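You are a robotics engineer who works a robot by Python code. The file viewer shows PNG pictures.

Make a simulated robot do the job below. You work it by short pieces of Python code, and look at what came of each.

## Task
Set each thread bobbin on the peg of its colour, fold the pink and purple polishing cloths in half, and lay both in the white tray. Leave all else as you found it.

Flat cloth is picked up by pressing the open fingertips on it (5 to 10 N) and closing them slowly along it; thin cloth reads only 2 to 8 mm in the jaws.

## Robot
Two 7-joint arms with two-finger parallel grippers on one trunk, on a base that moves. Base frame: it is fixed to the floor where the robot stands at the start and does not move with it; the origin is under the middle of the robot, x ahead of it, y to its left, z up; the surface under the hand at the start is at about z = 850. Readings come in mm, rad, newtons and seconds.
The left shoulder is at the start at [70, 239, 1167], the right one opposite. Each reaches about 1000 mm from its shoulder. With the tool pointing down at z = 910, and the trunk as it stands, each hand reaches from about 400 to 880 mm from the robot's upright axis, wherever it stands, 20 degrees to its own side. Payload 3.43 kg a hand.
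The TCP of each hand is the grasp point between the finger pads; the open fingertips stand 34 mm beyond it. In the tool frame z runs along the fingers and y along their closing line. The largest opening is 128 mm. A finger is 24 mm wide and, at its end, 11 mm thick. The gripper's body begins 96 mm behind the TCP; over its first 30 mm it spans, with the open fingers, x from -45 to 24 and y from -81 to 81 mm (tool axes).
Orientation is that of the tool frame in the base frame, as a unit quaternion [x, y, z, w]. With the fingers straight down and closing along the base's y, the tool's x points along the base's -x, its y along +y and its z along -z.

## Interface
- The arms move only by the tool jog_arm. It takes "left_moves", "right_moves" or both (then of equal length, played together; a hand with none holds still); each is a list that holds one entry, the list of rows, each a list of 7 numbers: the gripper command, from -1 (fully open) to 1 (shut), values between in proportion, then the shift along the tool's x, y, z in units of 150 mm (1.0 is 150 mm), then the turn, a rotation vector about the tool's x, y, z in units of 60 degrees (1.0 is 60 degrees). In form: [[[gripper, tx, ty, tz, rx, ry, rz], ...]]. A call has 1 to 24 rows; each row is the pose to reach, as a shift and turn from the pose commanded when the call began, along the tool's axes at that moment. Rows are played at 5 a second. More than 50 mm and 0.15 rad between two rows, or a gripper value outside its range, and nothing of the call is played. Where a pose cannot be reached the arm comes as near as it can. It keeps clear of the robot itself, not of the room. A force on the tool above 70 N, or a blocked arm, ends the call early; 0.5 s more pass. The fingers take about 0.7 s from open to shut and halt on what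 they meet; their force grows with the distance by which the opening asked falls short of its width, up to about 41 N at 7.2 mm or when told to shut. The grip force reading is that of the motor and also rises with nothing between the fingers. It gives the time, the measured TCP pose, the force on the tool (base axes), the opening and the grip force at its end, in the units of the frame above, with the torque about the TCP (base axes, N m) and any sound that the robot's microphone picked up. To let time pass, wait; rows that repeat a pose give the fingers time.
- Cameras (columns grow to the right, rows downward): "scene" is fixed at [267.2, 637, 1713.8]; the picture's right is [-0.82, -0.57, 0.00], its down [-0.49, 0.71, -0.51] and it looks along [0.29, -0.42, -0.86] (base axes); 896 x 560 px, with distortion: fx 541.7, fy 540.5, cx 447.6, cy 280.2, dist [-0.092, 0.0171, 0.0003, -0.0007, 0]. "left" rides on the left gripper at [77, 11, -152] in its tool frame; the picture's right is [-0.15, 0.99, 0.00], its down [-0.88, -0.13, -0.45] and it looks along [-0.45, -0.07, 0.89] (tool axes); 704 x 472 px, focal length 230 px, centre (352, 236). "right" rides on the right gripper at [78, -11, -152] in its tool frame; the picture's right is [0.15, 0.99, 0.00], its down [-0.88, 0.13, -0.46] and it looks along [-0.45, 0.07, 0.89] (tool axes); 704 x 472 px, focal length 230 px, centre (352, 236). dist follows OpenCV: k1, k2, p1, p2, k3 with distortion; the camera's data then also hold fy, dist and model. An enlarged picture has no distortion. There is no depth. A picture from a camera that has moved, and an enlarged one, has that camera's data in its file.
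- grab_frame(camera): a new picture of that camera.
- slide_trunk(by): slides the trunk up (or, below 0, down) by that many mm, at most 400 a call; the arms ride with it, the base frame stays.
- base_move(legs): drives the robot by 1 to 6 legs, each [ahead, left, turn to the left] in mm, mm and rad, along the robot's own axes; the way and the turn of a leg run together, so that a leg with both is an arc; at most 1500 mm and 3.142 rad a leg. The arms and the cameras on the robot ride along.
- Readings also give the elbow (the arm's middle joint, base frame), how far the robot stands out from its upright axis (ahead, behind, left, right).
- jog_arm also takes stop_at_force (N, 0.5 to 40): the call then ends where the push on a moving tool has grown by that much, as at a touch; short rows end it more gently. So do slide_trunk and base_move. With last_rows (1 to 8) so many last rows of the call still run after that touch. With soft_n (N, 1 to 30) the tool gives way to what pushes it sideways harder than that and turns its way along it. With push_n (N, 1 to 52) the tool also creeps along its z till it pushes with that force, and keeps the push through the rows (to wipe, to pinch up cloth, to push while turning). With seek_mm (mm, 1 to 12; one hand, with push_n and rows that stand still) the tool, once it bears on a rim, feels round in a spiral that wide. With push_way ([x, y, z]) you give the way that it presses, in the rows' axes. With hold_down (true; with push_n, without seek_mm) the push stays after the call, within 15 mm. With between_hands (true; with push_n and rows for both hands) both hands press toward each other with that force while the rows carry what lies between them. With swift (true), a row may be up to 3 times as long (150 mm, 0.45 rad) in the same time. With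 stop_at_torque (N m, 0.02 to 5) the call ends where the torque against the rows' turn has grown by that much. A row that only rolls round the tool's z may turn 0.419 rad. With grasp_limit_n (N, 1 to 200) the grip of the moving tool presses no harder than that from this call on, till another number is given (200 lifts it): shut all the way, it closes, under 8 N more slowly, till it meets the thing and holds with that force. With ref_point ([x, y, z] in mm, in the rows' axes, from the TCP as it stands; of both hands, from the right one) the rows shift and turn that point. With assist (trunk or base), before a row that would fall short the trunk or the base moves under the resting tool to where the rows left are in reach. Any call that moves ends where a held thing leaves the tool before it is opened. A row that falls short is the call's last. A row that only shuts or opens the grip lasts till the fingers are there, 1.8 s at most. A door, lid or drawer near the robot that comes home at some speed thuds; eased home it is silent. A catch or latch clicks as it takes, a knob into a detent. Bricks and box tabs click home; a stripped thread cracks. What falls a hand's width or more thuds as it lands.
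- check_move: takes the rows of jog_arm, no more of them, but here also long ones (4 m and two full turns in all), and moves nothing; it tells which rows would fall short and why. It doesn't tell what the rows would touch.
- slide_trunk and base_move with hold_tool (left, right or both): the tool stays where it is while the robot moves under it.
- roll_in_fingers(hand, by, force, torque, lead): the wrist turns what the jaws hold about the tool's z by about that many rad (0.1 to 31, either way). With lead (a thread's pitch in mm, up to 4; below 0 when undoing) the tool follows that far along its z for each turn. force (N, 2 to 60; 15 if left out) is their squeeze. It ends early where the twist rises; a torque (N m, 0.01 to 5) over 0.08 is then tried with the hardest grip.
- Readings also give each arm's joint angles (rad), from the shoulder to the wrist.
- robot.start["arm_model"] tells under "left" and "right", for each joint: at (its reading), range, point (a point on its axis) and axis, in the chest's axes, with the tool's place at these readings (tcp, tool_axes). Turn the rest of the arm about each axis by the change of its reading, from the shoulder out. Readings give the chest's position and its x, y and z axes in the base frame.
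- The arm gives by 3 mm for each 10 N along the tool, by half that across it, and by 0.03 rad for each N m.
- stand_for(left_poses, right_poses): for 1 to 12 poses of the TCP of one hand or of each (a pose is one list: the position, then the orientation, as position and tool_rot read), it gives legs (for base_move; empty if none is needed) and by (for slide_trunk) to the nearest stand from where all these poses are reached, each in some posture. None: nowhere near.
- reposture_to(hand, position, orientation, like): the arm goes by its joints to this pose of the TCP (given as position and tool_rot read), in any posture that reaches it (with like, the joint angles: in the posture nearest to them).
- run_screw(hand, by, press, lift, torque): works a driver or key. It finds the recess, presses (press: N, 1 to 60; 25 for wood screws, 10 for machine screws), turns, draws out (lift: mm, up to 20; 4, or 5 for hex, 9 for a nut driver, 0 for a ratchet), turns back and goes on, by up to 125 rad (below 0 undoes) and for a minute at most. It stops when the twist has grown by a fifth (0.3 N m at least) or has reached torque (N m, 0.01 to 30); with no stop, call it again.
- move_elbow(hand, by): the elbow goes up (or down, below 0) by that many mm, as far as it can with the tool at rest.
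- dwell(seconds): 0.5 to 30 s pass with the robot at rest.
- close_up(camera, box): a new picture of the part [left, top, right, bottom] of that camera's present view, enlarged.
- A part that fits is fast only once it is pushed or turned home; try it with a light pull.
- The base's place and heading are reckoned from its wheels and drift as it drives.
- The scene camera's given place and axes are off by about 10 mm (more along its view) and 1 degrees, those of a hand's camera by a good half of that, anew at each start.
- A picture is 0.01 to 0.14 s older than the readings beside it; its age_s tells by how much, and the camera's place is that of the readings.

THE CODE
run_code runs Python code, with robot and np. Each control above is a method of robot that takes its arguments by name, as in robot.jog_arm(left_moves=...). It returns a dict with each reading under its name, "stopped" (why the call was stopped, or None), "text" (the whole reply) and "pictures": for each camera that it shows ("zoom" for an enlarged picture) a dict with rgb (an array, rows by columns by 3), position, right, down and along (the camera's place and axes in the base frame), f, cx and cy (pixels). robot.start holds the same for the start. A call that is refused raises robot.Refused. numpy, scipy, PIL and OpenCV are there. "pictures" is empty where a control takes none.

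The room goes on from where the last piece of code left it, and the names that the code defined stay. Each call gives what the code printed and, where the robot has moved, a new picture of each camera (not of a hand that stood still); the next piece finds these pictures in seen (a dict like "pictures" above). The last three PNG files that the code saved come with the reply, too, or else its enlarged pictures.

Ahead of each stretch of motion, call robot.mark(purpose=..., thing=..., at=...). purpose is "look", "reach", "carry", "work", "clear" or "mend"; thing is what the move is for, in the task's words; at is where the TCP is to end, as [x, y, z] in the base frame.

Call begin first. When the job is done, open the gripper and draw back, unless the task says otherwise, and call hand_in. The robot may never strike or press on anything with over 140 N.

Request:
begin()

```text
The code runs in /workdir/runs/start0.
clock: 0.0
left_position: [469.2, 341.4, 1031.5]
left_tool_rot: [0.0, 1.0, -0.001, 0.0]
left_contact_force: [0.0, 0.0, 0.0]
left_torque: [0.0, 0.0, 0.0]
left_gripper_width: 128.1
left_gripper_force: 0.0
left_joint angles: [1.808, 1.136, -1.548, 2.18, 1.787, -1.707, 1.059]
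left_elbow: [274.0, 614.0, 1217.0]
right_position: [569.2, -20.1, 1037.5]
right_tool_rot: [0.0, 1.0, 0.0, -0.001]
right_contact_force: [0.0, 0.0, 0.0]
right_torque: [0.0, 0.0, 0.0]
right_gripper_width: 128.1
right_gripper_force: 0.0
right_joint angles: [1.716, 0.326, -1.473, 1.728, -1.414, 1.689, -1.724]
right_elbow: [481.0, -346.0, 1230.0]
trunk travel left (down, up): [-647.0, 293.0]
robot x, y, heading: [-1.8, 0.6, 0.001]
stands out: [610.0, 300.0, 690.0, 410.0]
chest position: [4.6, 1.6, 1166.6]
chest axes: [[1.0, 0.0, -0.004], [0.0, 1.0, -0.0013], [0.004, 0.0013, 1.0]]
at 0 s; pictures: scene, right, left
```

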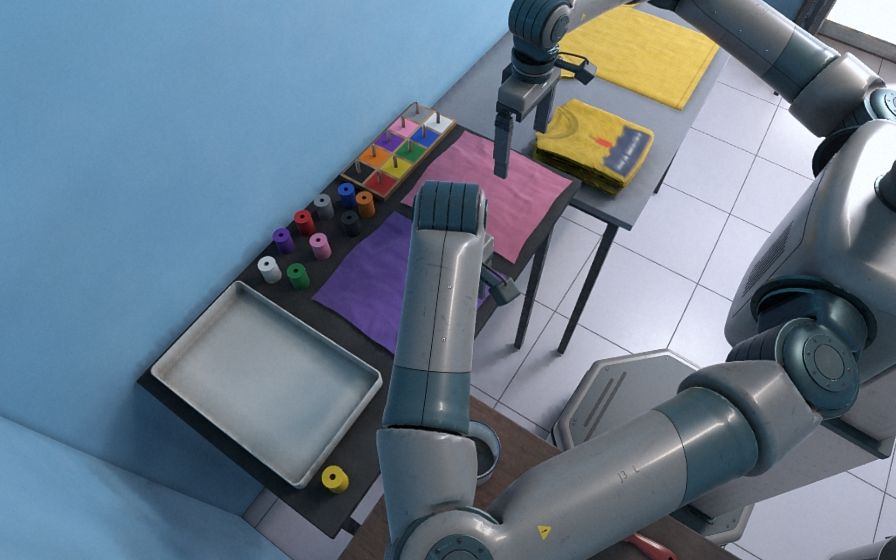

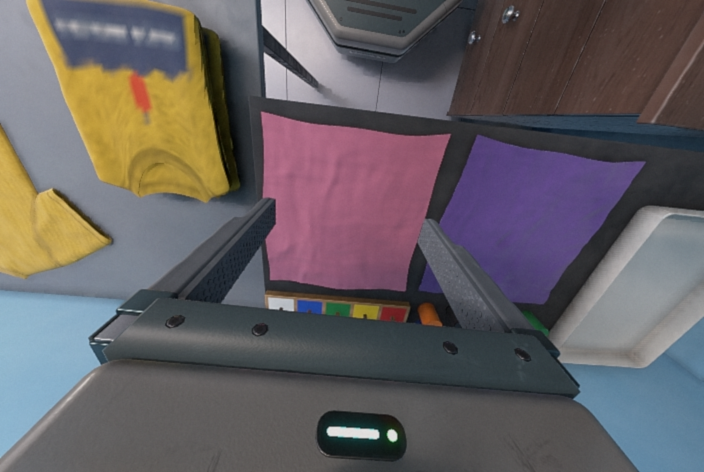

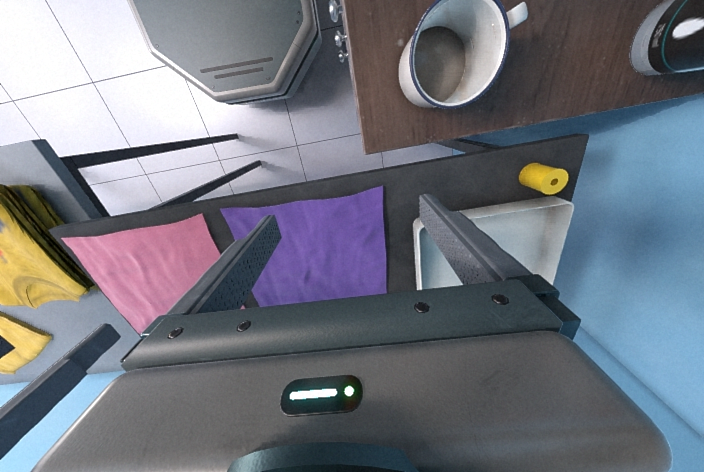

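```python
import pprint
for k,v in robot.start.items():
    if k not in('pictures','text'): print(k, v)
for k,p in robot.start['pictures'].items():
    print(k,{a:b for a,b in p.items() if a!='rgb'})
z1=robot.close_up(camera='scene',box=[330,90,480,210])
z2=robot.close_up(camera='scene',box=[245,175,395,300])
z3=robot.close_up(camera='scene',box=[130,250,400,540])
for z in (z1,z2,z3):
    print(z['text']); print({a:b for a,b in z['pictures']['zoom'].items() if a!='rgb'}, z['pictures']['zoom']['rgb'].shape)
```

```text
stopped None
clock 0.0
left_position [469.2, 341.4, 1031.5]
left_tool_rot [0.0, 1.0, -0.001, 0.0]
left_contact_force [0.0, 0.0, 0.0]
left_torque [0.0, 0.0, 0.0]
left_gripper_width 128.1
left_gripper_force 0.0
left_joint angles [1.808, 1.136, -1.548, 2.18, 1.787, -1.707, 1.059]
left_elbow [274.0, 614.0, 1217.0]
right_position [569.2, -20.1, 1037.5]
right_tool_rot [0.0, 1.0, 0.0, -0.001]
right_contact_force [0.0, 0.0, 0.0]
right_torque [0.0, 0.0, 0.0]
right_gripper_width 128.1
right_gripper_force 0.0
right_joint angles [1.716, 0.326, -1.473, 1.728, -1.414, 1.689, -1.724]
right_elbow [481.0, -346.0, 1230.0]
trunk travel left (down, up) [-647.0, 293.0]
robot x, y, heading [-1.8, 0.6, 0.001]
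stands out [610.0, 300.0, 690.0, 410.0]
chest position [4.6, 1.6, 1166.6]
chest axes [[1.0, 0.0, -0.004], [0.0, 1.0, -0.0013], [0.004, 0.0013, 1.0]]
arm_model {'left': {'at': [1.80886, 1.13638, -1.54846, 2.17939, 1.78809, -1.70606, 1.05941], 'range': [[-1.15192, 2.96706], [-0.40143, 2.56563], [-2.56563, 2.56563], [0.03491, 2.51327], [-2.86234, 2.86234], [-2.00713, 2.00713], [-3.00197, 3.00197]], 'point': [[65.4, 161.7, 0.8], [65.4, 237.9, 0.9], [117.9, 354.4, 14.1], [269.0, 612.7, 52.5], [348.4, 536.1, 74.4], [459.3, 338.3, 105.9], [459.7, 338.4, 50.9]], 'axis': [[0.0, -1.0, -0.0013], [-0.2397, -0.0013, 0.9708], [-0.4086, -0.907, -0.1021], [0.2593, -0.0081, -0.9658], [-0.4844, 0.864, -0.1373], [-0.8718, -0.4898, -0.0068], [-0.0071, -0.0012, 1.0]], 'slides': [False, False, False, False, False, False, False], 'tcp': [461.0, 338.6, -130.1], 'tool_axes': [[-1.0, -0.0005, -0.0071], [-0.0005, 1.0, 0.0012], [0.0071, 0.0012, -1.0]]}, 'right': {'at': [1.71636, 0.32707, -1.47288, 1.72718, -1.41389, 1.69, -1.72491], 'range': [[-1.15192, 2.96706], [-0.40143, 2.56563], [-2.56563, 2.56563], [0.03491, 2.51327], [-2.86234, 2.86234], [-2.00713, 2.00713], [-3.00197, 3.00197]], 'point': [[65.4, -164.8, 0.4], [65.4, -241.0, 0.3], [185.7, -282.3, 18.4], [476.4, -348.0, 65.3], [524.5, -247.9, 83.7], [559.3, -23.4, 111.6], [559.7, -23.3, 56.6]], 'axis': [[0.0, -1.0, -0.0013], [0.149, 0.0013, -0.9888], [0.9364, -0.3215, 0.1407], [-0.1794, -0.0939, 0.9793], [0.1521, 0.9808, 0.1219], [-0.988, 0.154, -0.0066], [0.007, 0.002, -1.0]], 'slides': [False, False, False, False, False, False, False], 'tcp': [560.9, -23.0, -124.4], 'tool_axes': [[-1.0, 0.0006, -0.007], [0.0006, 1.0, 0.002], [0.007, 0.002, -1.0]]}}
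scene {'position': array([ 267.2,  637. , 1713.8]), 'right': array([-0.8226, -0.5687,  0.    ]), 'down': array([-0.4892,  0.7076, -0.5098]), 'along': array([ 0.2899, -0.4193, -0.8603]), 'f': 541.7, 'cx': 447.6, 'cy': 280.2, 'fy': 540.5, 'dist': array([-0.092 ,  0.0171,  0.0003, -0.0007,  0.    ]), 'model': 'radial', 'age_s': 0.042}
right {'position': array([ 491.4,  -31.4, 1189.6]), 'right': array([-1.440e-01,  9.896e-01, -4.000e-04]), 'down': array([0.8822, 0.1285, 0.4529]), 'along': array([ 0.4482,  0.0649, -0.8916]), 'f': 230.1, 'cx': 352.0, 'cy': 236.0, 'age_s': 0.037}
left {'position': array([ 391.2,  353. , 1183.5]), 'right': array([ 0.1475,  0.989 , -0.0019]), 'down': array([ 0.8817, -0.1306,  0.4535]), 'along': array([ 0.4482, -0.0686, -0.8913]), 'f': 230.1, 'cx': 352.0, 'cy': 236.0, 'age_s': 0.026}
4.57 times; it has an f, cx and cy of its own
{'position': array([ 267.2,  637. , 1713.8]), 'right': array([-0.8226, -0.5687,  0.    ]), 'down': array([-0.4892,  0.7076, -0.5098]), 'along': array([ 0.2899, -0.4193, -0.8603]), 'f': 2478.2, 'cx': 645.9, 'cy': 885.8, 'age_s': 0.042} (563, 896, 3)
4.43 times; it has an f, cx and cy of its own
{'position': array([ 267.2,  637. , 1713.8]), 'right': array([-0.8226, -0.5687,  0.    ]), 'down': array([-0.4892,  0.7076, -0.5098]), 'along': array([ 0.2899, -0.4193, -0.8603]), 'f': 2398.0, 'cx': 1020.1, 'cy': 474.3, 'age_s': 0.042} (563, 896, 3)
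1.84 times; it has an f, cx and cy of its own
{'position': array([ 267.2,  637. , 1713.8]), 'right': array([-0.8226, -0.5687,  0.    ]), 'down': array([-0.4892,  0.7076, -0.5098]), 'along': array([ 0.2899, -0.4193, -0.8603]), 'f': 999.1, 'cx': 800.1, 'cy': 57.6, 'age_s': 0.042} (563, 896, 3)
at 0 s; pictures: 002_zoom.png, 003_zoom.png, 004_zoom.png
```

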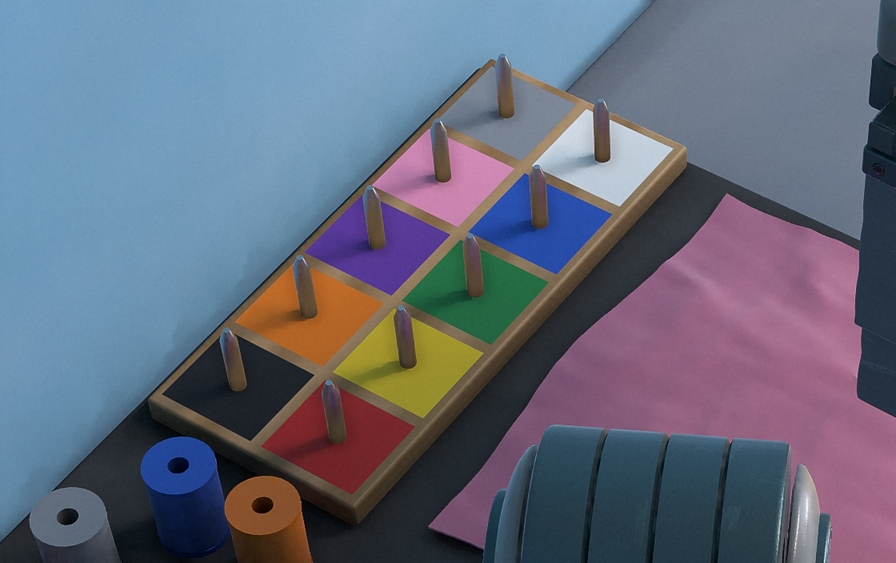

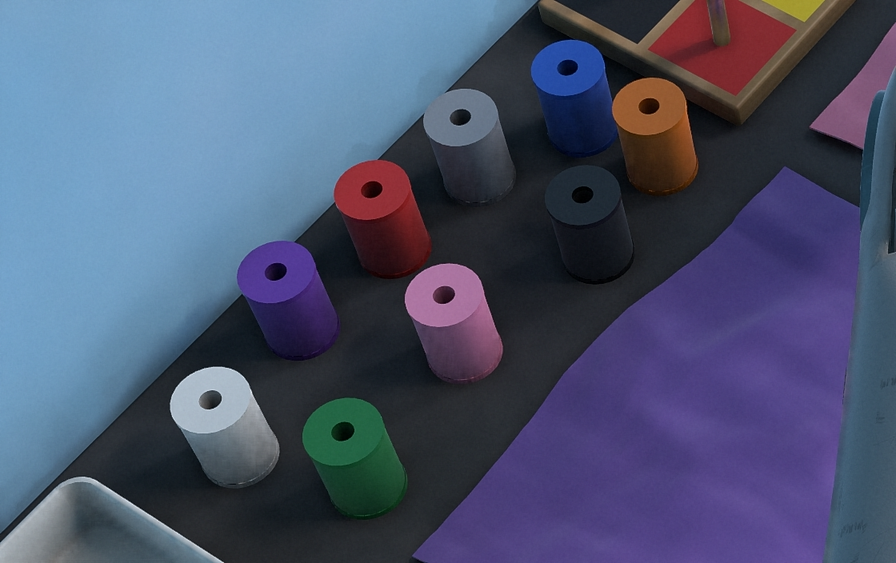

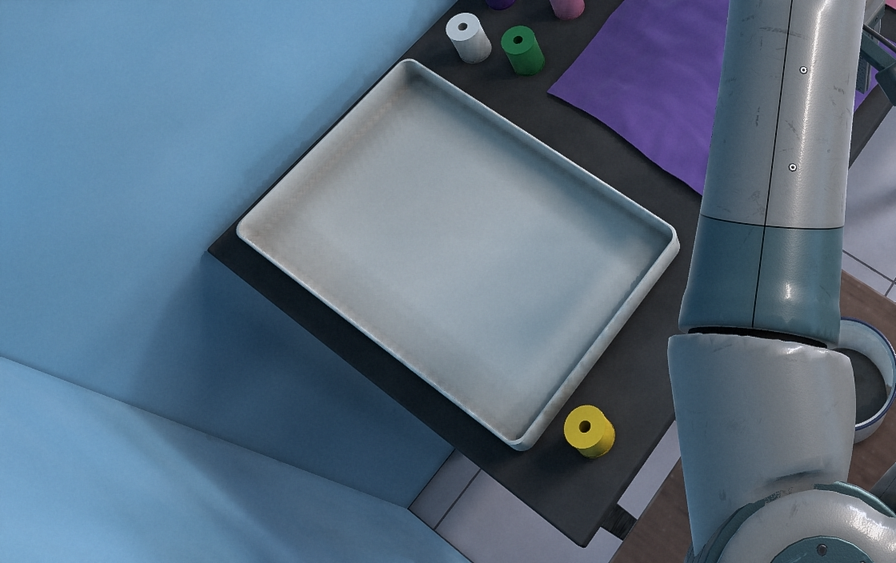

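```python
import cv2
from scipy.spatial.transform import Rotation as Rot
from PIL import Image
np.set_printoptions(precision=1,suppress=True,linewidth=150)
def ray(p,u,v):
    if 'dist' in p and p.get('dist') is not None and np.any(np.array(p['dist'])!=0):
        K=np.array([[p['f'],0,p['cx']],[0,p.get('fy',p['f']),p['cy']],[0,0,1]])
        x,y=cv2.undistortPoints(np.array([[[u,v]]],float),K,np.array(p['dist']))[0,0]
    else:
        x,y=(u-p['cx'])/p['f'],(v-p['cy'])/p['f']
    d=np.array(p['along'])+x*np.array(p['right'])+y*np.array(p['down'])
    return np.array(p['position'],float),d/np.linalg.norm(d)
def onz(p,u,v,z):
    o,d=ray(p,u,v); return o+d*(z-o[2])/d[2]
def proj(p,X):
    r=np.array(X,float)-p['position']
    c=np.array([r@p['right'],r@p['down'],r@p['along']])
    x,y=c[0]/c[2],c[1]/c[2]
    if 'dist' in p and p.get('dist') is not None:
        k1,k2,p1,p2,k3=p['dist']; r2=x*x+y*y; g=1+k1*r2+k2*r2*r2+k3*r2**3
        x,y=x*g+2*p1*x*y+p2*(r2+2*x*x), y*g+p1*(r2+2*y*y)+2*p2*x*y
    return np.array([p['cx']+p['f']*x,p['cy']+p.get('fy',p['f'])*y])
def tri(obs):
    A=np.zeros((3,3));b=np.zeros(3);R=[]
    for p,u,v in obs:
        o,d=ray(p,u,v);M=np.eye(3)-np.outer(d,d);A+=M;b+=M@o;R.append((o,M))
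    X=np.linalg.solve(A,b)
    return X,[round(float(np.linalg.norm(M@(X-o))),1) for o,M in R]
Z1,Z2,Z3=[z['pictures']['zoom'] for z in (z1,z2,z3)]
S0,R0,L0=[robot.start['pictures'][k] for k in('scene','right','left')]
print('pink corners', tri([(S0,464,130),(R0,270,279)]), tri([(S0,573,181),(R0,261,111),(L0,62,238)]), tri([(S0,513,263),(R0,450,134),(L0,203,214)]), tri([(S0,401,201),(R0,406,292)]))
print('purple', tri([(S0,313,299),(R0,546,303)]))
print('yellow top',tri([(Z3,585,426),(L0,555,181)]))
for n,(u,v) in dict(white=(210,399),green=(343,431),purple=(276,271),pink=(444,294),red=(372,189),grey=(460,117),black=(583,194),blue=(568,67),orange=(649,106)).items():
    print(n,onz(Z2,u,v,895))
for n,(u,v) in dict(black=(237,387),red=(338,438),orange=(309,314),yellow=(408,364),purple=(377,245),green=(475,293),pink=(444,178),blue=(541,225),grey=(507,114),white=(603,158)).items():
    print(n,onz(Z1,u,v,862))
print('table',[onz(Z3,u,v,850) for u,v in [(208,250),(584,547)]], onz(S0,581,180,850))
print('tray',[onz(Z3,u,v,880) for u,v in [(408,58),(236,232),(520,448),(682,235)]])
zr=robot.close_up(camera='right',box=[240,80,470,330])
zr2=robot.close_up(camera='right',box=[400,110,704,380])
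zl=robot.close_up(camera='left',box=[380,120,620,300])
```

```text
pink corners (array([ 762.4, -138.5,  846.7]), [9.3, 9.3]) (array([ 493.1, -153.7,  836.2]), [10.8, 6.3, 6.1]) (array([486.3, 104.6, 842.6]), [7.4, 3.7, 5.2]) (array([753. , 110.8, 850.4]), [9.1, 9.1])
purple (array([745.8, 386.4, 848.1]), [6.3, 6.3])
yellow top (array([499.7, 607.9, 877.3]), [3.7, 3.7])
white [832.7 395.1 895. ]
green [778.1 375.8 895. ]
purple [855.1 333.5 895. ]
pink [789.5 302.4 895. ]
red [851.3 278.8 895. ]
grey [846.5 227.9 895. ]
black [775.5 229.7 895. ]
blue [826.1 179.5 895. ]
orange [782.7 176.3 895. ]
black [856.4 111.  862. ]
red [800.  108.6 862. ]
orange [857.4  57.5 862. ]
yellow [801.   55.9 862. ]
purple [858.5   4.9 862. ]
green [802.1   3.3 862. ]
pink [859.1 -48.4 862. ]
blue [802.4 -49.6 862. ]
grey [ 860.2 -101.   862. ]
white [ 804.  -102.9  862. ]
table [array([882.9, 685.7, 850. ]), array([444.8, 676.2, 850. ])] [ 467.  -145.7  850. ]
tray [array([860.7, 447.2, 880. ]), array([854.8, 659.2, 880. ]), array([526.4, 650.1, 880. ]), array([530.5, 438.4, 880. ])]
at 0 s; pictures: 005_zoom.png, 006_zoom.png, 007_zoom.png
```

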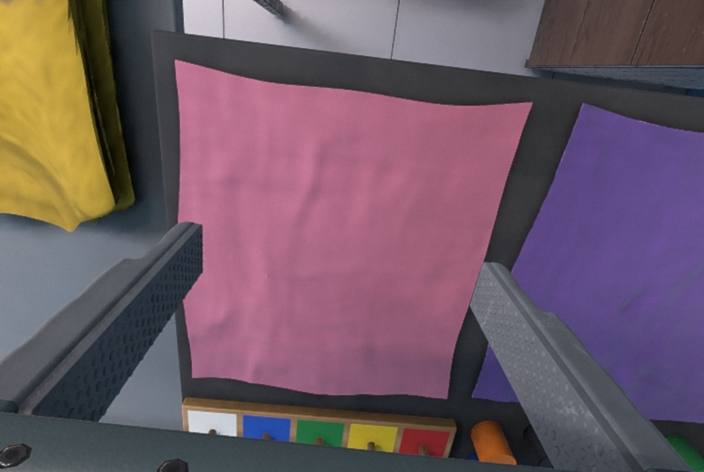

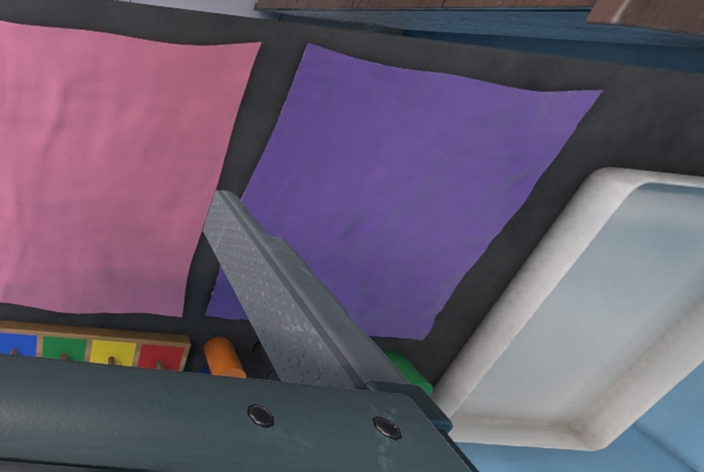

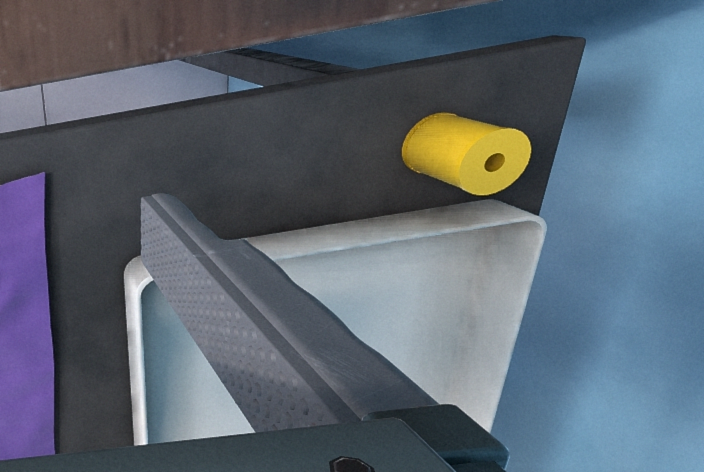

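```python
print('wall/floor line (scene)',onz(Z3,409,509,0),onz(Z3,453,450,0),onz(Z3,470,560,0))
print('cabinet corner',tri([(L0,365,154),(R0,449,116)]), onz(L0,365,154,850),onz(L0,341,0,850),onz(L0,704,93,850))
print('cab scene',[onz(S0,u,v,850) for u,v in [(472,395),(560,450),(345,555)]])
print('base front',tri([(L0,222,102),(R0,338,54)]),tri([(L0,287,97),(R0,400,62)]))
for z in (150,250): print([onz(L0,u,v,z) for u,v in [(155,55),(222,102),(287,97),(320,42)]],[onz(S0,u,v,z) for u,v in [(552,432),(597,362),(668,349)]])
print('legs',onz(L0,238,137,0),onz(L0,261,163,0),onz(S0,518,347,0),onz(S0,561,352,0))
print('mug',onz(L0,463,48,940), onz(S0,470,455,940))
for hand,pts in (('left',[(860,-101),(860,111),(855,333),(833,395),(500,608)]),):
    for pitch in (0,15,25):
        q=(Rot.from_euler('y',-pitch,degrees=True)*Rot.from_quat([0,1,0,0])).as_quat()
        poses=[[x,y,z,*q] for x,y in pts for z in (900,970)]
        r=robot.stand_for(left_poses=poses); print(pitch,r['text'])
za=robot.close_up(camera='scene',box=[200,440,400,560])
zb=robot.close_up(camera='scene',box=[400,0,600,140])
zc=robot.close_up(camera='left',box=[100,0,420,200])
```

```text
wall/floor line (scene) [881.4 830.3   0. ] [887.  727.8   0. ] [751.7 827.9   0. ]
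cabinet corner (array([474.6, 356.3, 217.6]), [54.2, 54.2]) [436.3 363.7 850. ] [277.3 357.4 850. ] [426.9 785.6 850. ]
cab scene [array([399.4, 374.8, 850. ]), array([234.4, 372. , 850. ]), array([416.2, 683.5, 850. ])]
base front (array([ 282.9, -111.1,  202.3]), [18.1, 18.1]) (array([280.7, 114.9, 151.2]), [1.3, 1.3])
[array([  83. , -320.8,  150. ]), array([ 258.2, -140.6,  150. ]), array([279.3, 114.2, 150. ]), array([135. , 275.1, 150. ])] [array([252.7, 124.6, 150. ]), array([ 244. , -145.7,  150. ]), array([  74.6, -313.8,  150. ])]
[array([ 112.9, -255.6,  250. ]), array([271. , -92.8, 250. ]), array([290.1, 137.3, 250. ]), array([159.8, 282.6, 250. ])] [array([253.7, 157.4, 250. ]), array([245.5, -95.7, 250. ]), array([  86.9, -253. ,  250. ])]
legs [ 386.6 -194.8    0. ] [ 517.2 -125.6    0. ] [ 493.6 -116.     0. ] [ 361.9 -183.6    0. ]
mug [352.4 452.3 940. ] [339.4 477.2 940. ]
0 legs: [[75.0, 0.0, 0.0], [0.0, 0.0, -1.047]]
by: 0.0
15 legs: [[75.0, 0.0, 0.0], [0.0, 0.0, -0.524]]
by: 0.0
25 legs: [[75.0, -75.0, 0.0], [0.0, 0.0, -0.262]]
by: 0.0
at 0 s; pictures: scene, 011_zoom.png, 012_zoom.png, 013_zoom.png
```

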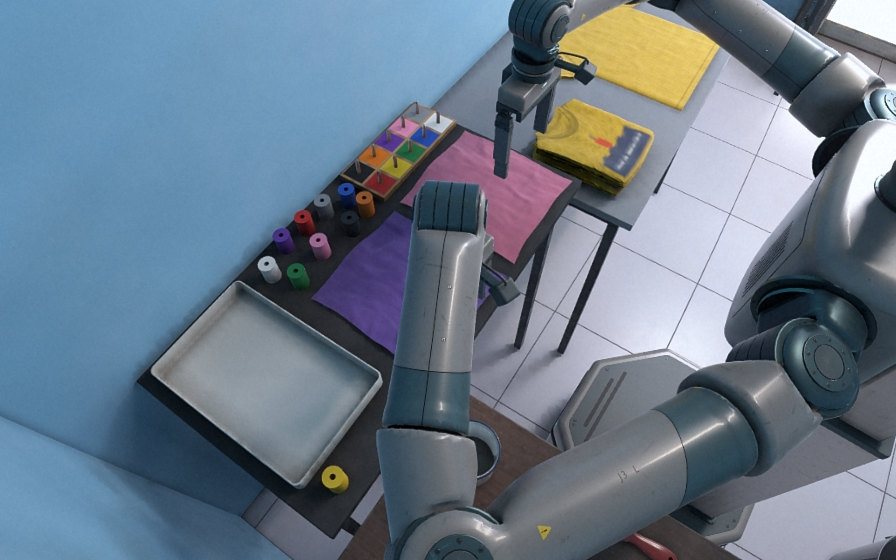

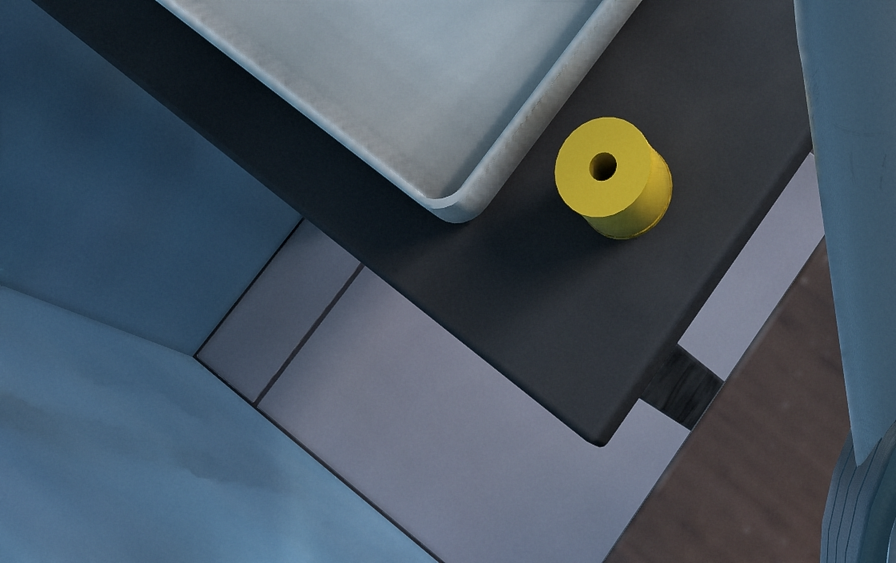

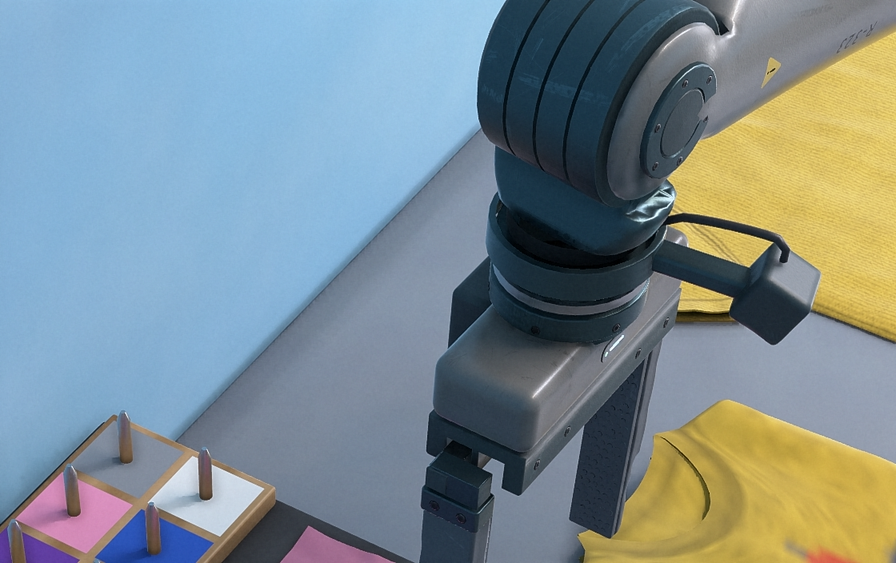

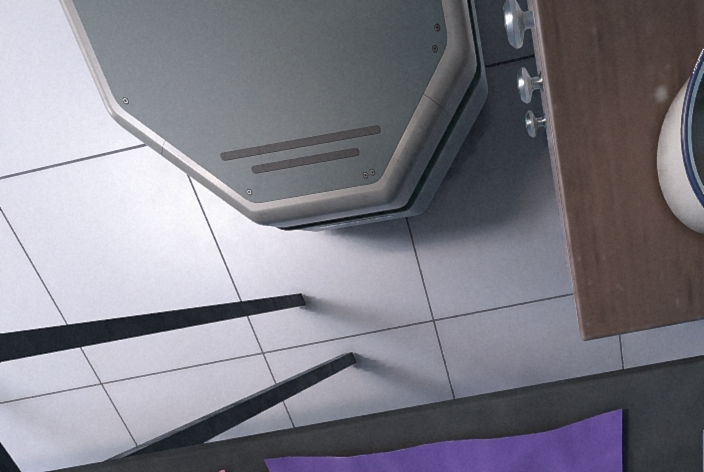

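```python
from scipy.optimize import least_squares
AM=robot.start['arm_model']
def rod(a,t):
    K=np.array([[0,-a[2],a[1]],[a[2],0,-a[0]],[-a[1],a[0],0]]);return np.eye(3)+np.sin(t)*K+(1-np.cos(t))*K@K
def fk(h,q):
    m=AM[h];R=np.eye(3);t=np.zeros(3);P=[];AX=[]
    for i in range(7):
        a=np.array(m['axis'][i]);a/=np.linalg.norm(a);p=np.array(m['point'][i])
        P.append(R@p+t);AX.append(R@a)
        Ri=rod(a,q[i]-m['at'][i]); t=t+R@(p-Ri@p); R=R@Ri
    return R@np.array(m['tcp'])+t, R@np.array(m['tool_axes']).T, np.array(P),np.array(AX)
def chest(st):
    bx,by,hd,zc=st; Rz=Rot.from_euler('z',hd,degrees=True).as_matrix()
    return np.array([bx,by,zc])+Rz@np.array([6.4,1,0]),Rz
def ik(h,pos,Rm,st,q0=None,it=150):
    c,Rz=chest(st);p=Rz.T@(np.array(pos,float)-c);Rt=Rz.T@Rm
    rg=np.array(AM[h]['range']);q=np.array(AM[h]['at'] if q0 is None else q0,float)
    mid=rg.mean(1);span=rg[:,1]-rg[:,0]
    for k in range(it):
        x,R,P,AX=fk(h,q);e=np.r_[p-x,250*Rot.from_matrix(Rt@R.T).as_rotvec()]
        if np.linalg.norm(e)<0.3:break
        J=np.vstack([np.cross(AX,x-P).T,250*AX.T])
        if np.linalg.norm(e)>60:e=e*60/np.linalg.norm(e)
        W=np.ones(7)
        for _ in range(2):
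            Jw=J*W;dq=W*(Jw.T@np.linalg.solve(Jw@Jw.T+200*np.eye(6),e))
            W=np.where(((q+dq<rg[:,0]+.03)&(dq<0))|((q+dq>rg[:,1]-.03)&(dq>0)),0.02,W)
        q=np.clip(q+dq,rg[:,0]+.02,rg[:,1]-.02)
    x,R,P,AX=fk(h,q);err=np.linalg.norm(np.r_[p-x,250*Rot.from_matrix(Rt@R.T).as_rotvec()])
    return q,err,(Rz@P.T).T+c
RD=Rot.from_quat([0,1,0,0]).as_matrix()
def ori(yaw=0,pitch=0,roll=0):
    # pitch>0: fingers point ahead; roll>0: fingers point to the left (before yaw)
    return (Rot.from_euler('z',yaw,degrees=True)*Rot.from_euler('x',roll,degrees=True)*Rot.from_euler('y',-pitch,degrees=True)).as_matrix()@RD
def show(h,name,pos,Rm,st,q0=None):
    q,e,P=ik(h,pos,Rm,st,q0);print(f'  {h:5} {name:14} err {e:5.1f} q',np.array2string(q,precision=2),'elbow',P[3].round(),'wrist',P[5].round());return q
for st in [(90,0,45,1167),(90,10,35,1167)]:
    print(st)
    for n,p,R_ in [('peg grey',(865,-105,910),ori(0,20)),('peg red',(805,108,910),ori(0,20)),('purple',(860,333,890),ori(0,20)),('white',(835,395,890),ori(0,20)),('white hi',(835,395,960),ori(0,20)),('yellow',(500,608,890),ori(70,20)),
       ('pink far',(740,-130,884),ori()),('purp far',(735,370,884),ori()),('tray far',(800,610,990),ori(0,20,35)),('tray far lo',(800,490,890),ori(0,20,35))]:
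        show('right',n,p,R_,st)
    for n,p,R_ in [('pink near',(505,-130,884),ori()),('pink mid',(505,-20,884),ori()),('pink l',(505,90,884),ori()),('purp near',(505,370,884),ori()),('tray near',(570,610,990),ori(0,0,20)),('tray near lo',(570,490,890),ori(0,0,30))]:
        show('left',n,p,R_,st)
```

```text
(90, 0, 45, 1167)
  right peg grey       err   0.0 q [ 1.54  1.59 -1.64  2.   -1.94  1.36 -1.9 ] elbow [ 631. -405. 1164.] wrist [ 784. -105. 1132.]
  right peg red        err   0.0 q [ 1.56  1.12 -1.66  2.   -1.96  1.52 -1.45] elbow [ 726. -229. 1163.] wrist [ 724.  108. 1132.]
  right purple         err   0.0 q [ 1.53  0.57 -1.67  1.29 -1.92  1.43 -1.6 ] elbow [ 722.    2. 1152.] wrist [ 779.  333. 1112.]
  right white          err   0.1 q [ 1.54  0.42 -1.68  1.14 -1.9   1.44 -1.59] elbow [ 699.   64. 1151.] wrist [ 754.  395. 1112.]
  right white hi       err   0.0 q [ 1.63  0.43 -1.65  1.15 -1.85  1.52 -1.62] elbow [ 700.   61. 1189.] wrist [ 754.  395. 1182.]
  right yellow         err   0.2 q [ 1.5  -0.02 -1.62  1.18 -1.88  1.26 -2.32] elbow [ 582.  213. 1136.] wrist [ 472.  532. 1112.]
  right pink far       err   0.0 q [ 1.47  1.69 -1.62  2.14 -1.64  1.44 -1.9 ] elbow [ 602. -435. 1167.] wrist [ 740. -130. 1120.]
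  right purp far       err   0.0 q [ 1.51  0.5  -1.59  1.31 -1.61  1.51 -1.54] elbow [ 711.   33. 1142.] wrist [ 735.  370. 1120.]
  right tray far       err   0.2 q [ 1.53  0.17 -1.46  0.83 -1.99  1.   -1.51] elbow [ 642.  154. 1156.] wrist [ 719.  483. 1172.]
  right tray far lo    err   0.0 q [ 1.37  0.51 -1.49  1.36 -2.2   0.98 -1.24] elbow [ 708.   26. 1093.] wrist [ 719.  363. 1072.]
  left  pink near      err 139.1 q [ 0.83 -0.38 -1.41  1.82  0.91 -1.92  1.24] elbow [309. 290. 912.] wrist [ 447.   22. 1065.]
  left  pink mid       err  56.6 q [ 1.01 -0.38 -1.38  1.76  1.08 -1.95  1.21] elbow [340. 320. 970.] wrist [ 482.   44. 1104.]
  left  pink l         err   0.0 q [ 1.55 -0.29 -1.69  1.73  1.54 -1.46  1.23] elbow [ 364.  395. 1158.] wrist [ 505.   90. 1120.]
  left  purp near      err   0.0 q [ 1.54  0.22 -1.66  1.71  1.53 -1.48  0.71] elbow [ 229.  563. 1153.] wrist [ 505.  370. 1120.]
  left  tray near      err   0.0 q [ 1.7   0.2  -1.69  1.17  1.38 -1.59  0.18] elbow [ 233.  557. 1220.] wrist [ 570.  529. 1212.]
  left  tray near lo   err   0.1 q [ 1.61  0.07 -1.84  1.44  1.21 -1.61  0.62] elbow [ 278.  521. 1177.] wrist [ 570.  372. 1094.]
(90, 10, 35, 1167)
  right peg grey       err   0.0 q [ 1.53  1.33 -1.62  1.91 -1.94  1.37 -1.9 ] elbow [ 629. -404. 1160.] wrist [ 784. -105. 1132.]
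  right peg red        err   0.0 q [ 1.56  0.88 -1.66  1.89 -1.95  1.51 -1.5 ] elbow [ 708. -228. 1162.] wrist [ 724.  108. 1132.]
  right purple         err   0.0 q [ 1.53  0.32 -1.67  1.09 -1.9   1.4  -1.7 ] elbow [ 687.   10. 1149.] wrist [ 779.  333. 1112.]
  right white          err   0.0 q [ 1.53  0.15 -1.68  0.91 -1.88  1.4  -1.72] elbow [ 656.   74. 1147.] wrist [ 754.  395. 1112.]
  right white hi       err   0.1 q [ 1.62  0.16 -1.65  0.93 -1.83  1.48 -1.75] elbow [ 657.   71. 1187.] wrist [ 754.  395. 1182.]
  right yellow         err   0.0 q [ 1.49 -0.25 -1.62  0.99 -1.84  1.23 -2.46] elbow [ 538.  201. 1134.] wrist [ 472.  532. 1112.]
  right pink far       err   0.0 q [ 1.47  1.43 -1.6   2.06 -1.64  1.47 -1.9 ] elbow [ 602. -437. 1157.] wrist [ 740. -130. 1120.]
  right purp far       err   0.0 q [ 1.51  0.24 -1.6   1.12 -1.61  1.51 -1.66] elbow [ 674.   38. 1141.] wrist [ 735.  370. 1120.]
  right tray far       err   0.3 q [ 1.54 -0.18 -1.42  0.41 -1.87  0.93 -1.79] elbow [ 565.  182. 1163.] wrist [ 719.  483. 1172.]
  right tray far lo    err   0.0 q [ 1.38  0.26 -1.5   1.18 -2.15  0.94 -1.37] elbow [ 672.   29. 1092.] wrist [ 719.  363. 1072.]
  left  pink near      err 155.2 q [ 1.38 -0.38 -1.66  1.59  1.52 -1.57  1.74] elbow [ 431.  309. 1095.] wrist [ 530.  -14. 1083.]
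  left  pink mid       err   0.3 q [ 1.31 -0.38 -1.52  1.68  1.35 -1.74  1.43] elbow [ 426.  306. 1072.] wrist [ 505.  -20. 1120.]
  left  pink l         err   0.0 q [ 1.55 -0.14 -1.69  1.84  1.53 -1.46  1.38] elbow [ 408.  412. 1158.] wrist [ 505.   90. 1120.]
  left  purp near      err   0.0 q [ 1.54  0.42 -1.67  1.88  1.52 -1.47  0.84] elbow [ 258.  599. 1154.] wrist [ 505.  370. 1120.]
  left  tray near      err   0.0 q [ 1.71  0.47 -1.69  1.41  1.37 -1.64  0.32] elbow [ 241.  607. 1220.] wrist [ 570.  529. 1212.]
  left  tray near lo   err   0.0 q [ 1.61  0.29 -1.84  1.63  1.21 -1.67  0.75] elbow [ 303.  562. 1178.] wrist [ 570.  372. 1094.]
at 0 s; pictures: none, as the robot has not moved
```

```python
zd=robot.close_up(camera='left',box=[380,0,704,200])
ze=robot.close_up(camera='scene',box=[490,300,770,560])
zf=robot.close_up(camera='right',box=[250,0,540,150])
for z in (830,850):
    print(z,'bottle base',onz(L0,632,55,z),onz(L0,660,75,z),onz(L0,655,5,z))
st=(80,0,0,1167)
for n,p,R_ in [('peg grey',(865,-105,910),ori(0,20)),('peg grey hi',(865,-105,970),ori(0,20)),('peg red',(805,108,910),ori(0,20)),('purple',(860,333,890),ori(0,20)),('white',(835,395,890),ori(0,20)),('yellow',(500,608,890),ori(0,20)),('yellow',(500,608,890),ori(0,0)),('pink near',(505,-125,884),ori())]:
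    show('left',n,p,R_,st)
```

```text
830 bottle base [372.6 702.9 830. ] [399.6 746.  830. ] [327.6 710.6 830. ]
850 bottle base [373.6 683.1 850. ] [399.1 723.8 850. ] [331.2 690.4 850. ]
  left  peg grey       err   0.1 q [ 1.55 -0.11 -1.66  0.88  1.32 -1.3   1.05] elbow [ 574.  159. 1158.] wrist [ 784. -105. 1132.]
  left  peg grey hi    err   0.1 q [ 1.63 -0.11 -1.64  0.89  1.37 -1.37  1.03] elbow [ 573.  159. 1194.] wrist [ 784. -105. 1192.]
  left  peg red        err   0.0 q [ 1.56  0.45 -1.66  1.58  1.24 -1.34  1.18] elbow [ 551.  397. 1163.] wrist [ 724.  108. 1132.]
  left  purple         err   0.1 q [ 1.51  0.74 -1.62  1.37  1.33 -1.19  0.68] elbow [ 489.  504. 1146.] wrist [ 779.  333. 1112.]
  left  white          err   0.0 q [ 1.5   0.87 -1.62  1.42  1.35 -1.17  0.61] elbow [ 453.  545. 1147.] wrist [ 754.  395. 1112.]
  left  yellow         err   0.0 q [ 1.59  1.79 -1.75  2.05  1.39 -1.1   0.3 ] elbow [  89.  664. 1161.] wrist [ 419.  608. 1112.]
  left  yellow         err   0.1 q [ 1.59  1.61 -1.71  1.88  1.54 -1.46  0.28] elbow [ 169.  668. 1164.] wrist [ 500.  608. 1126.]
  left  pink near      err   0.1 q [ 1.56 -0.01 -1.69  1.88  1.53 -1.45  1.89] elbow [ 580.  202. 1161.] wrist [ 505. -125. 1120.]
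at 0 s; pictures: 015_zoom.png, 016_zoom.png, 017_zoom.png
```

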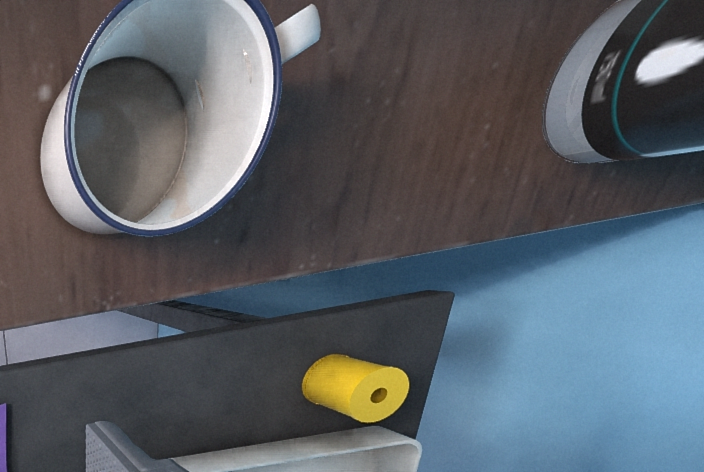

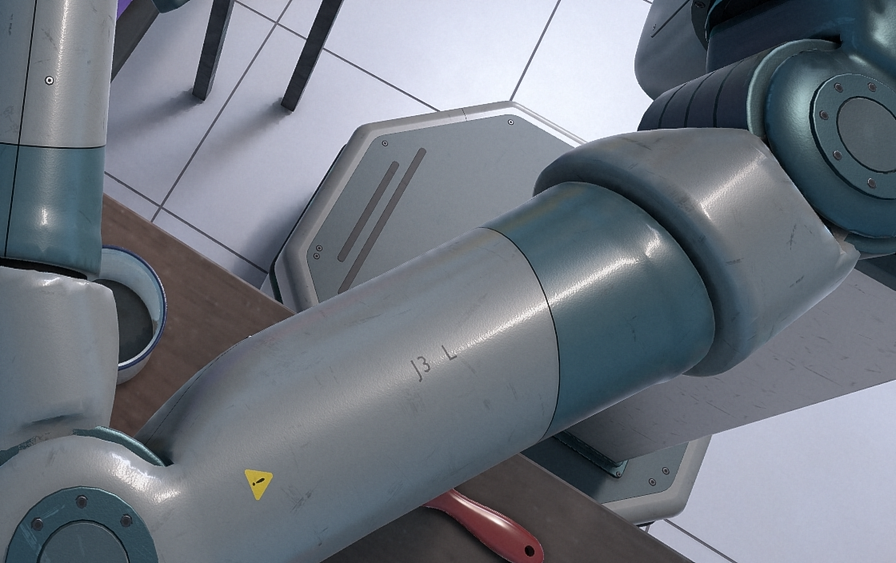

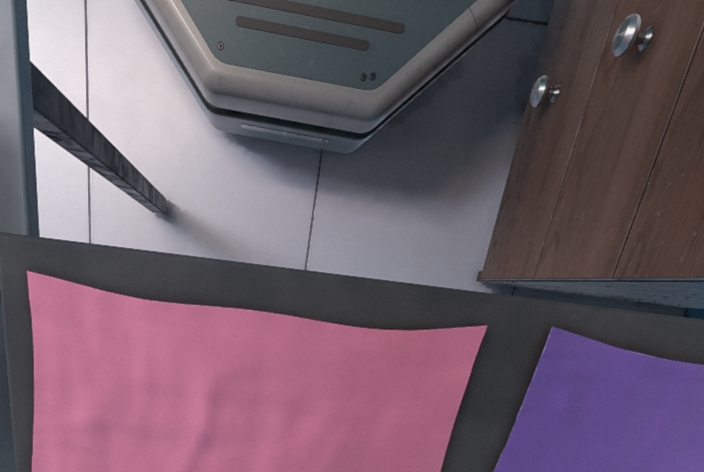

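```python
from scipy.spatial.transform import Slerp
from scipy.interpolate import CubicSpline, PchipInterpolator
ST={'r':robot.start}
def pose(h):
    r=ST['r'];return np.array(r[h+'_position'],float),Rot.from_quat(r[h+'_tool_rot']).as_matrix()
def rep(r,hands=('left','right')):
    ST['r']=r
    print('t',r['clock'],'stopped',r['stopped'])
    for h in hands:
        print(' ',h,r[h+'_position'],r[h+'_tool_rot'],'F',r[h+'_contact_force'],'w',r[h+'_gripper_width'],'gf',r[h+'_gripper_force'],'elb',r[h+'_elbow'])
    return r
robot.mark(purpose='reach',thing='pink bobbin',at=[549,341,1031])
r=rep(robot.base_move(legs=[[80,0,0]]))
print(r['text'])
```

```text
t 1.9 stopped None
  left [547.7, 342.3, 1031.8] [0.0, 1.0, -0.001, -0.001] F [-0.2, -0.1, 0.2] w 128.1 gf 0.1 elb [352.0, 615.0, 1217.0]
  right [647.3, -19.7, 1038.1] [0.0, 1.0, -0.001, -0.001] F [1.4, -0.7, -0.6] w 128.1 gf 0.1 elb [560.0, -346.0, 1231.0]
clock: 1.9
left_position: [547.7, 342.3, 1031.8]
left_tool_rot: [0.0, 1.0, -0.001, -0.001]
left_contact_force: [-0.2, -0.1, 0.2]
left_torque: [0.02, -0.05, 0.0]
left_gripper_width: 128.1
left_gripper_force: 0.1
left_joint angles: [1.808, 1.138, -1.548, 2.178, 1.789, -1.705, 1.058]
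left_elbow: [352.0, 615.0, 1217.0]
right_position: [647.3, -19.7, 1038.1]
right_tool_rot: [0.0, 1.0, -0.001, -0.001]
right_contact_force: [1.4, -0.7, -0.6]
right_torque: [0.14, 0.27, -0.02]
right_gripper_width: 128.1
right_gripper_force: 0.1
right_joint angles: [1.717, 0.326, -1.473, 1.728, -1.412, 1.691, -1.724]
right_elbow: [560.0, -346.0, 1231.0]
trunk travel left (down, up): [-647.0, 293.0]
robot x, y, heading: [81.1, 1.0, 0.002]
stands out: [610.0, 300.0, 690.0, 410.0]
chest position: [82.9, 2.0, 1166.6]
chest axes: [[1.0, 0.0, -0.0034], [0.0, 1.0, -0.0013], [0.0034, 0.0013, 1.0]]
at 2 s; pictures: scene, right, left
```

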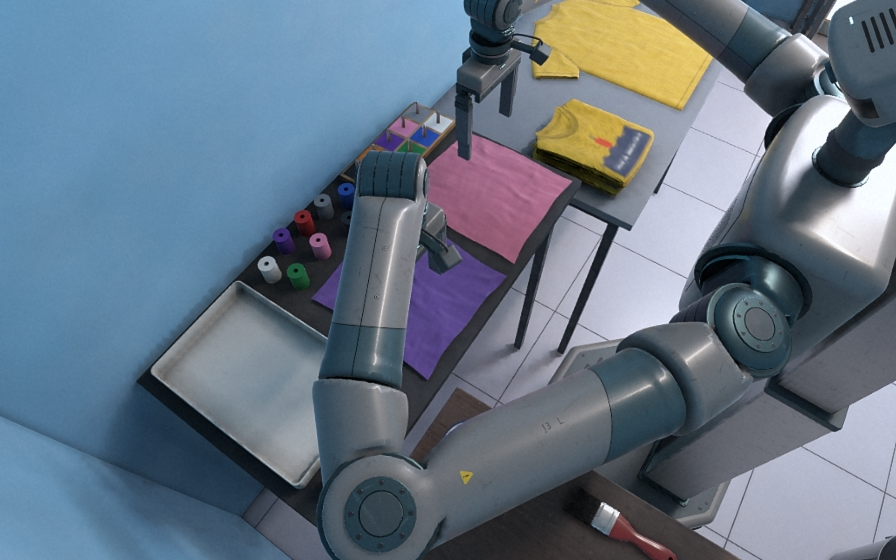

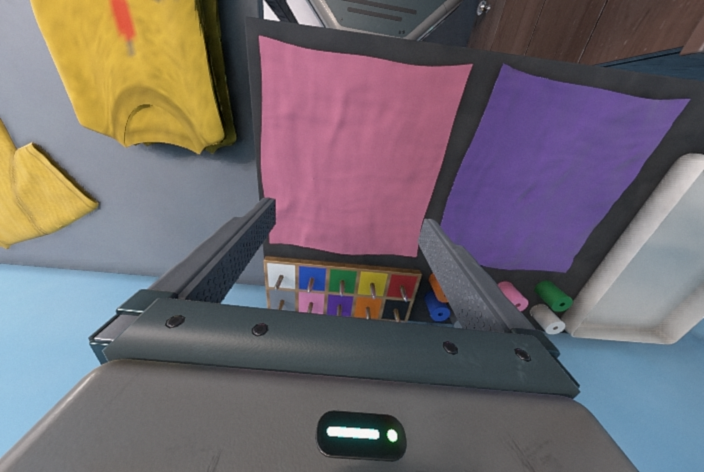

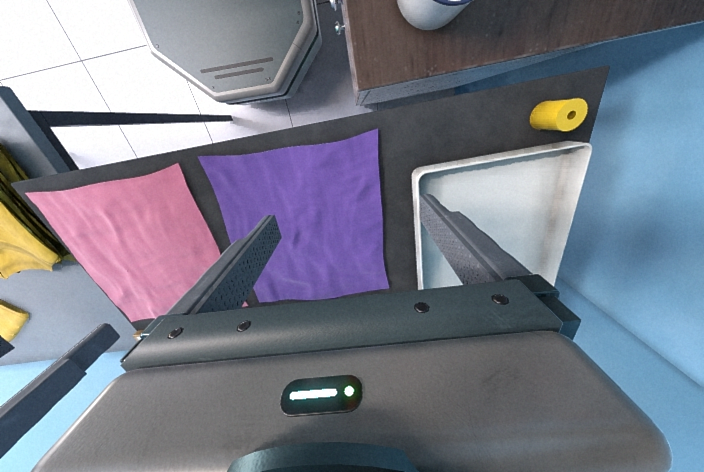

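```python
import time
VIEWS={}
def shot(cam,name=None,box=None,s=3):
    W,H=(896,560) if cam=='scene' else (704,472)
    base=robot.grab_frame(camera=cam)['pictures'][cam]
    box=box or [0,0,W,330 if cam!='scene' else H]
    tw,th=W/s*0.96,H/s*0.96
    nx=int(np.ceil((box[2]-box[0])/tw));ny=int(np.ceil((box[3]-box[1])/th))
    out=np.zeros((int((box[3]-box[1])*s),int((box[2]-box[0])*s),3),np.uint8)
    P=dict(base);P.pop('dist',None);P.pop('fy',None);P['f']=base['f']*s;P['cx']=(base['cx']-box[0])*s;P['cy']=(base['cy']-box[1])*s
    for i in range(nx):
        for j in range(ny):
            x0=box[0]+(0 if nx==1 else i*(box[2]-box[0]-W/s)/(nx-1));y0=box[1]+(0 if ny==1 else j*(box[3]-box[1]-H/s)/(ny-1))
            x0=min(max(x0,0),W-W/s);y0=min(max(y0,0),H-H/s)
            z=robot.close_up(camera=cam,box=[int(x0),int(y0),int(x0+W/s),int(y0+H/s)])['pictures']['zoom']
            k=P['f']/z['f'];M=np.array([[k,0,P['cx']-k*z['cx']],[0,k,P['cy']-k*z['cy']]])
            w=cv2.warpAffine(np.ascontiguousarray(z['rgb']),M,(out.shape[1],out.shape[0]),flags=cv2.INTER_LINEAR)
            m=cv2.warpAffine(np.full(z['rgb'].shape[:2],255,np.uint8),M,(out.shape[1],out.shape[0]))>254
            out[m]=w[m]
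    P['rgb']=out;P['cam']=cam
    if cam!='scene':P['tcp'],P['R']=pose(cam)
    if name:VIEWS[name]=P
    return P
def save(img,fn): Image.fromarray(np.ascontiguousarray(img)).save(fn)
t=time.time()
a=shot('right','R1');b=shot('left','L1');c=shot('scene','S1',box=[120,60,620,550])
print(time.time()-t)
save(a['rgb'],'R1.png');save(b['rgb'],'L1.png');save(c['rgb'],'S1.png')
```

```text
14.758547067642212
at 2 s; pictures: S1.png
```

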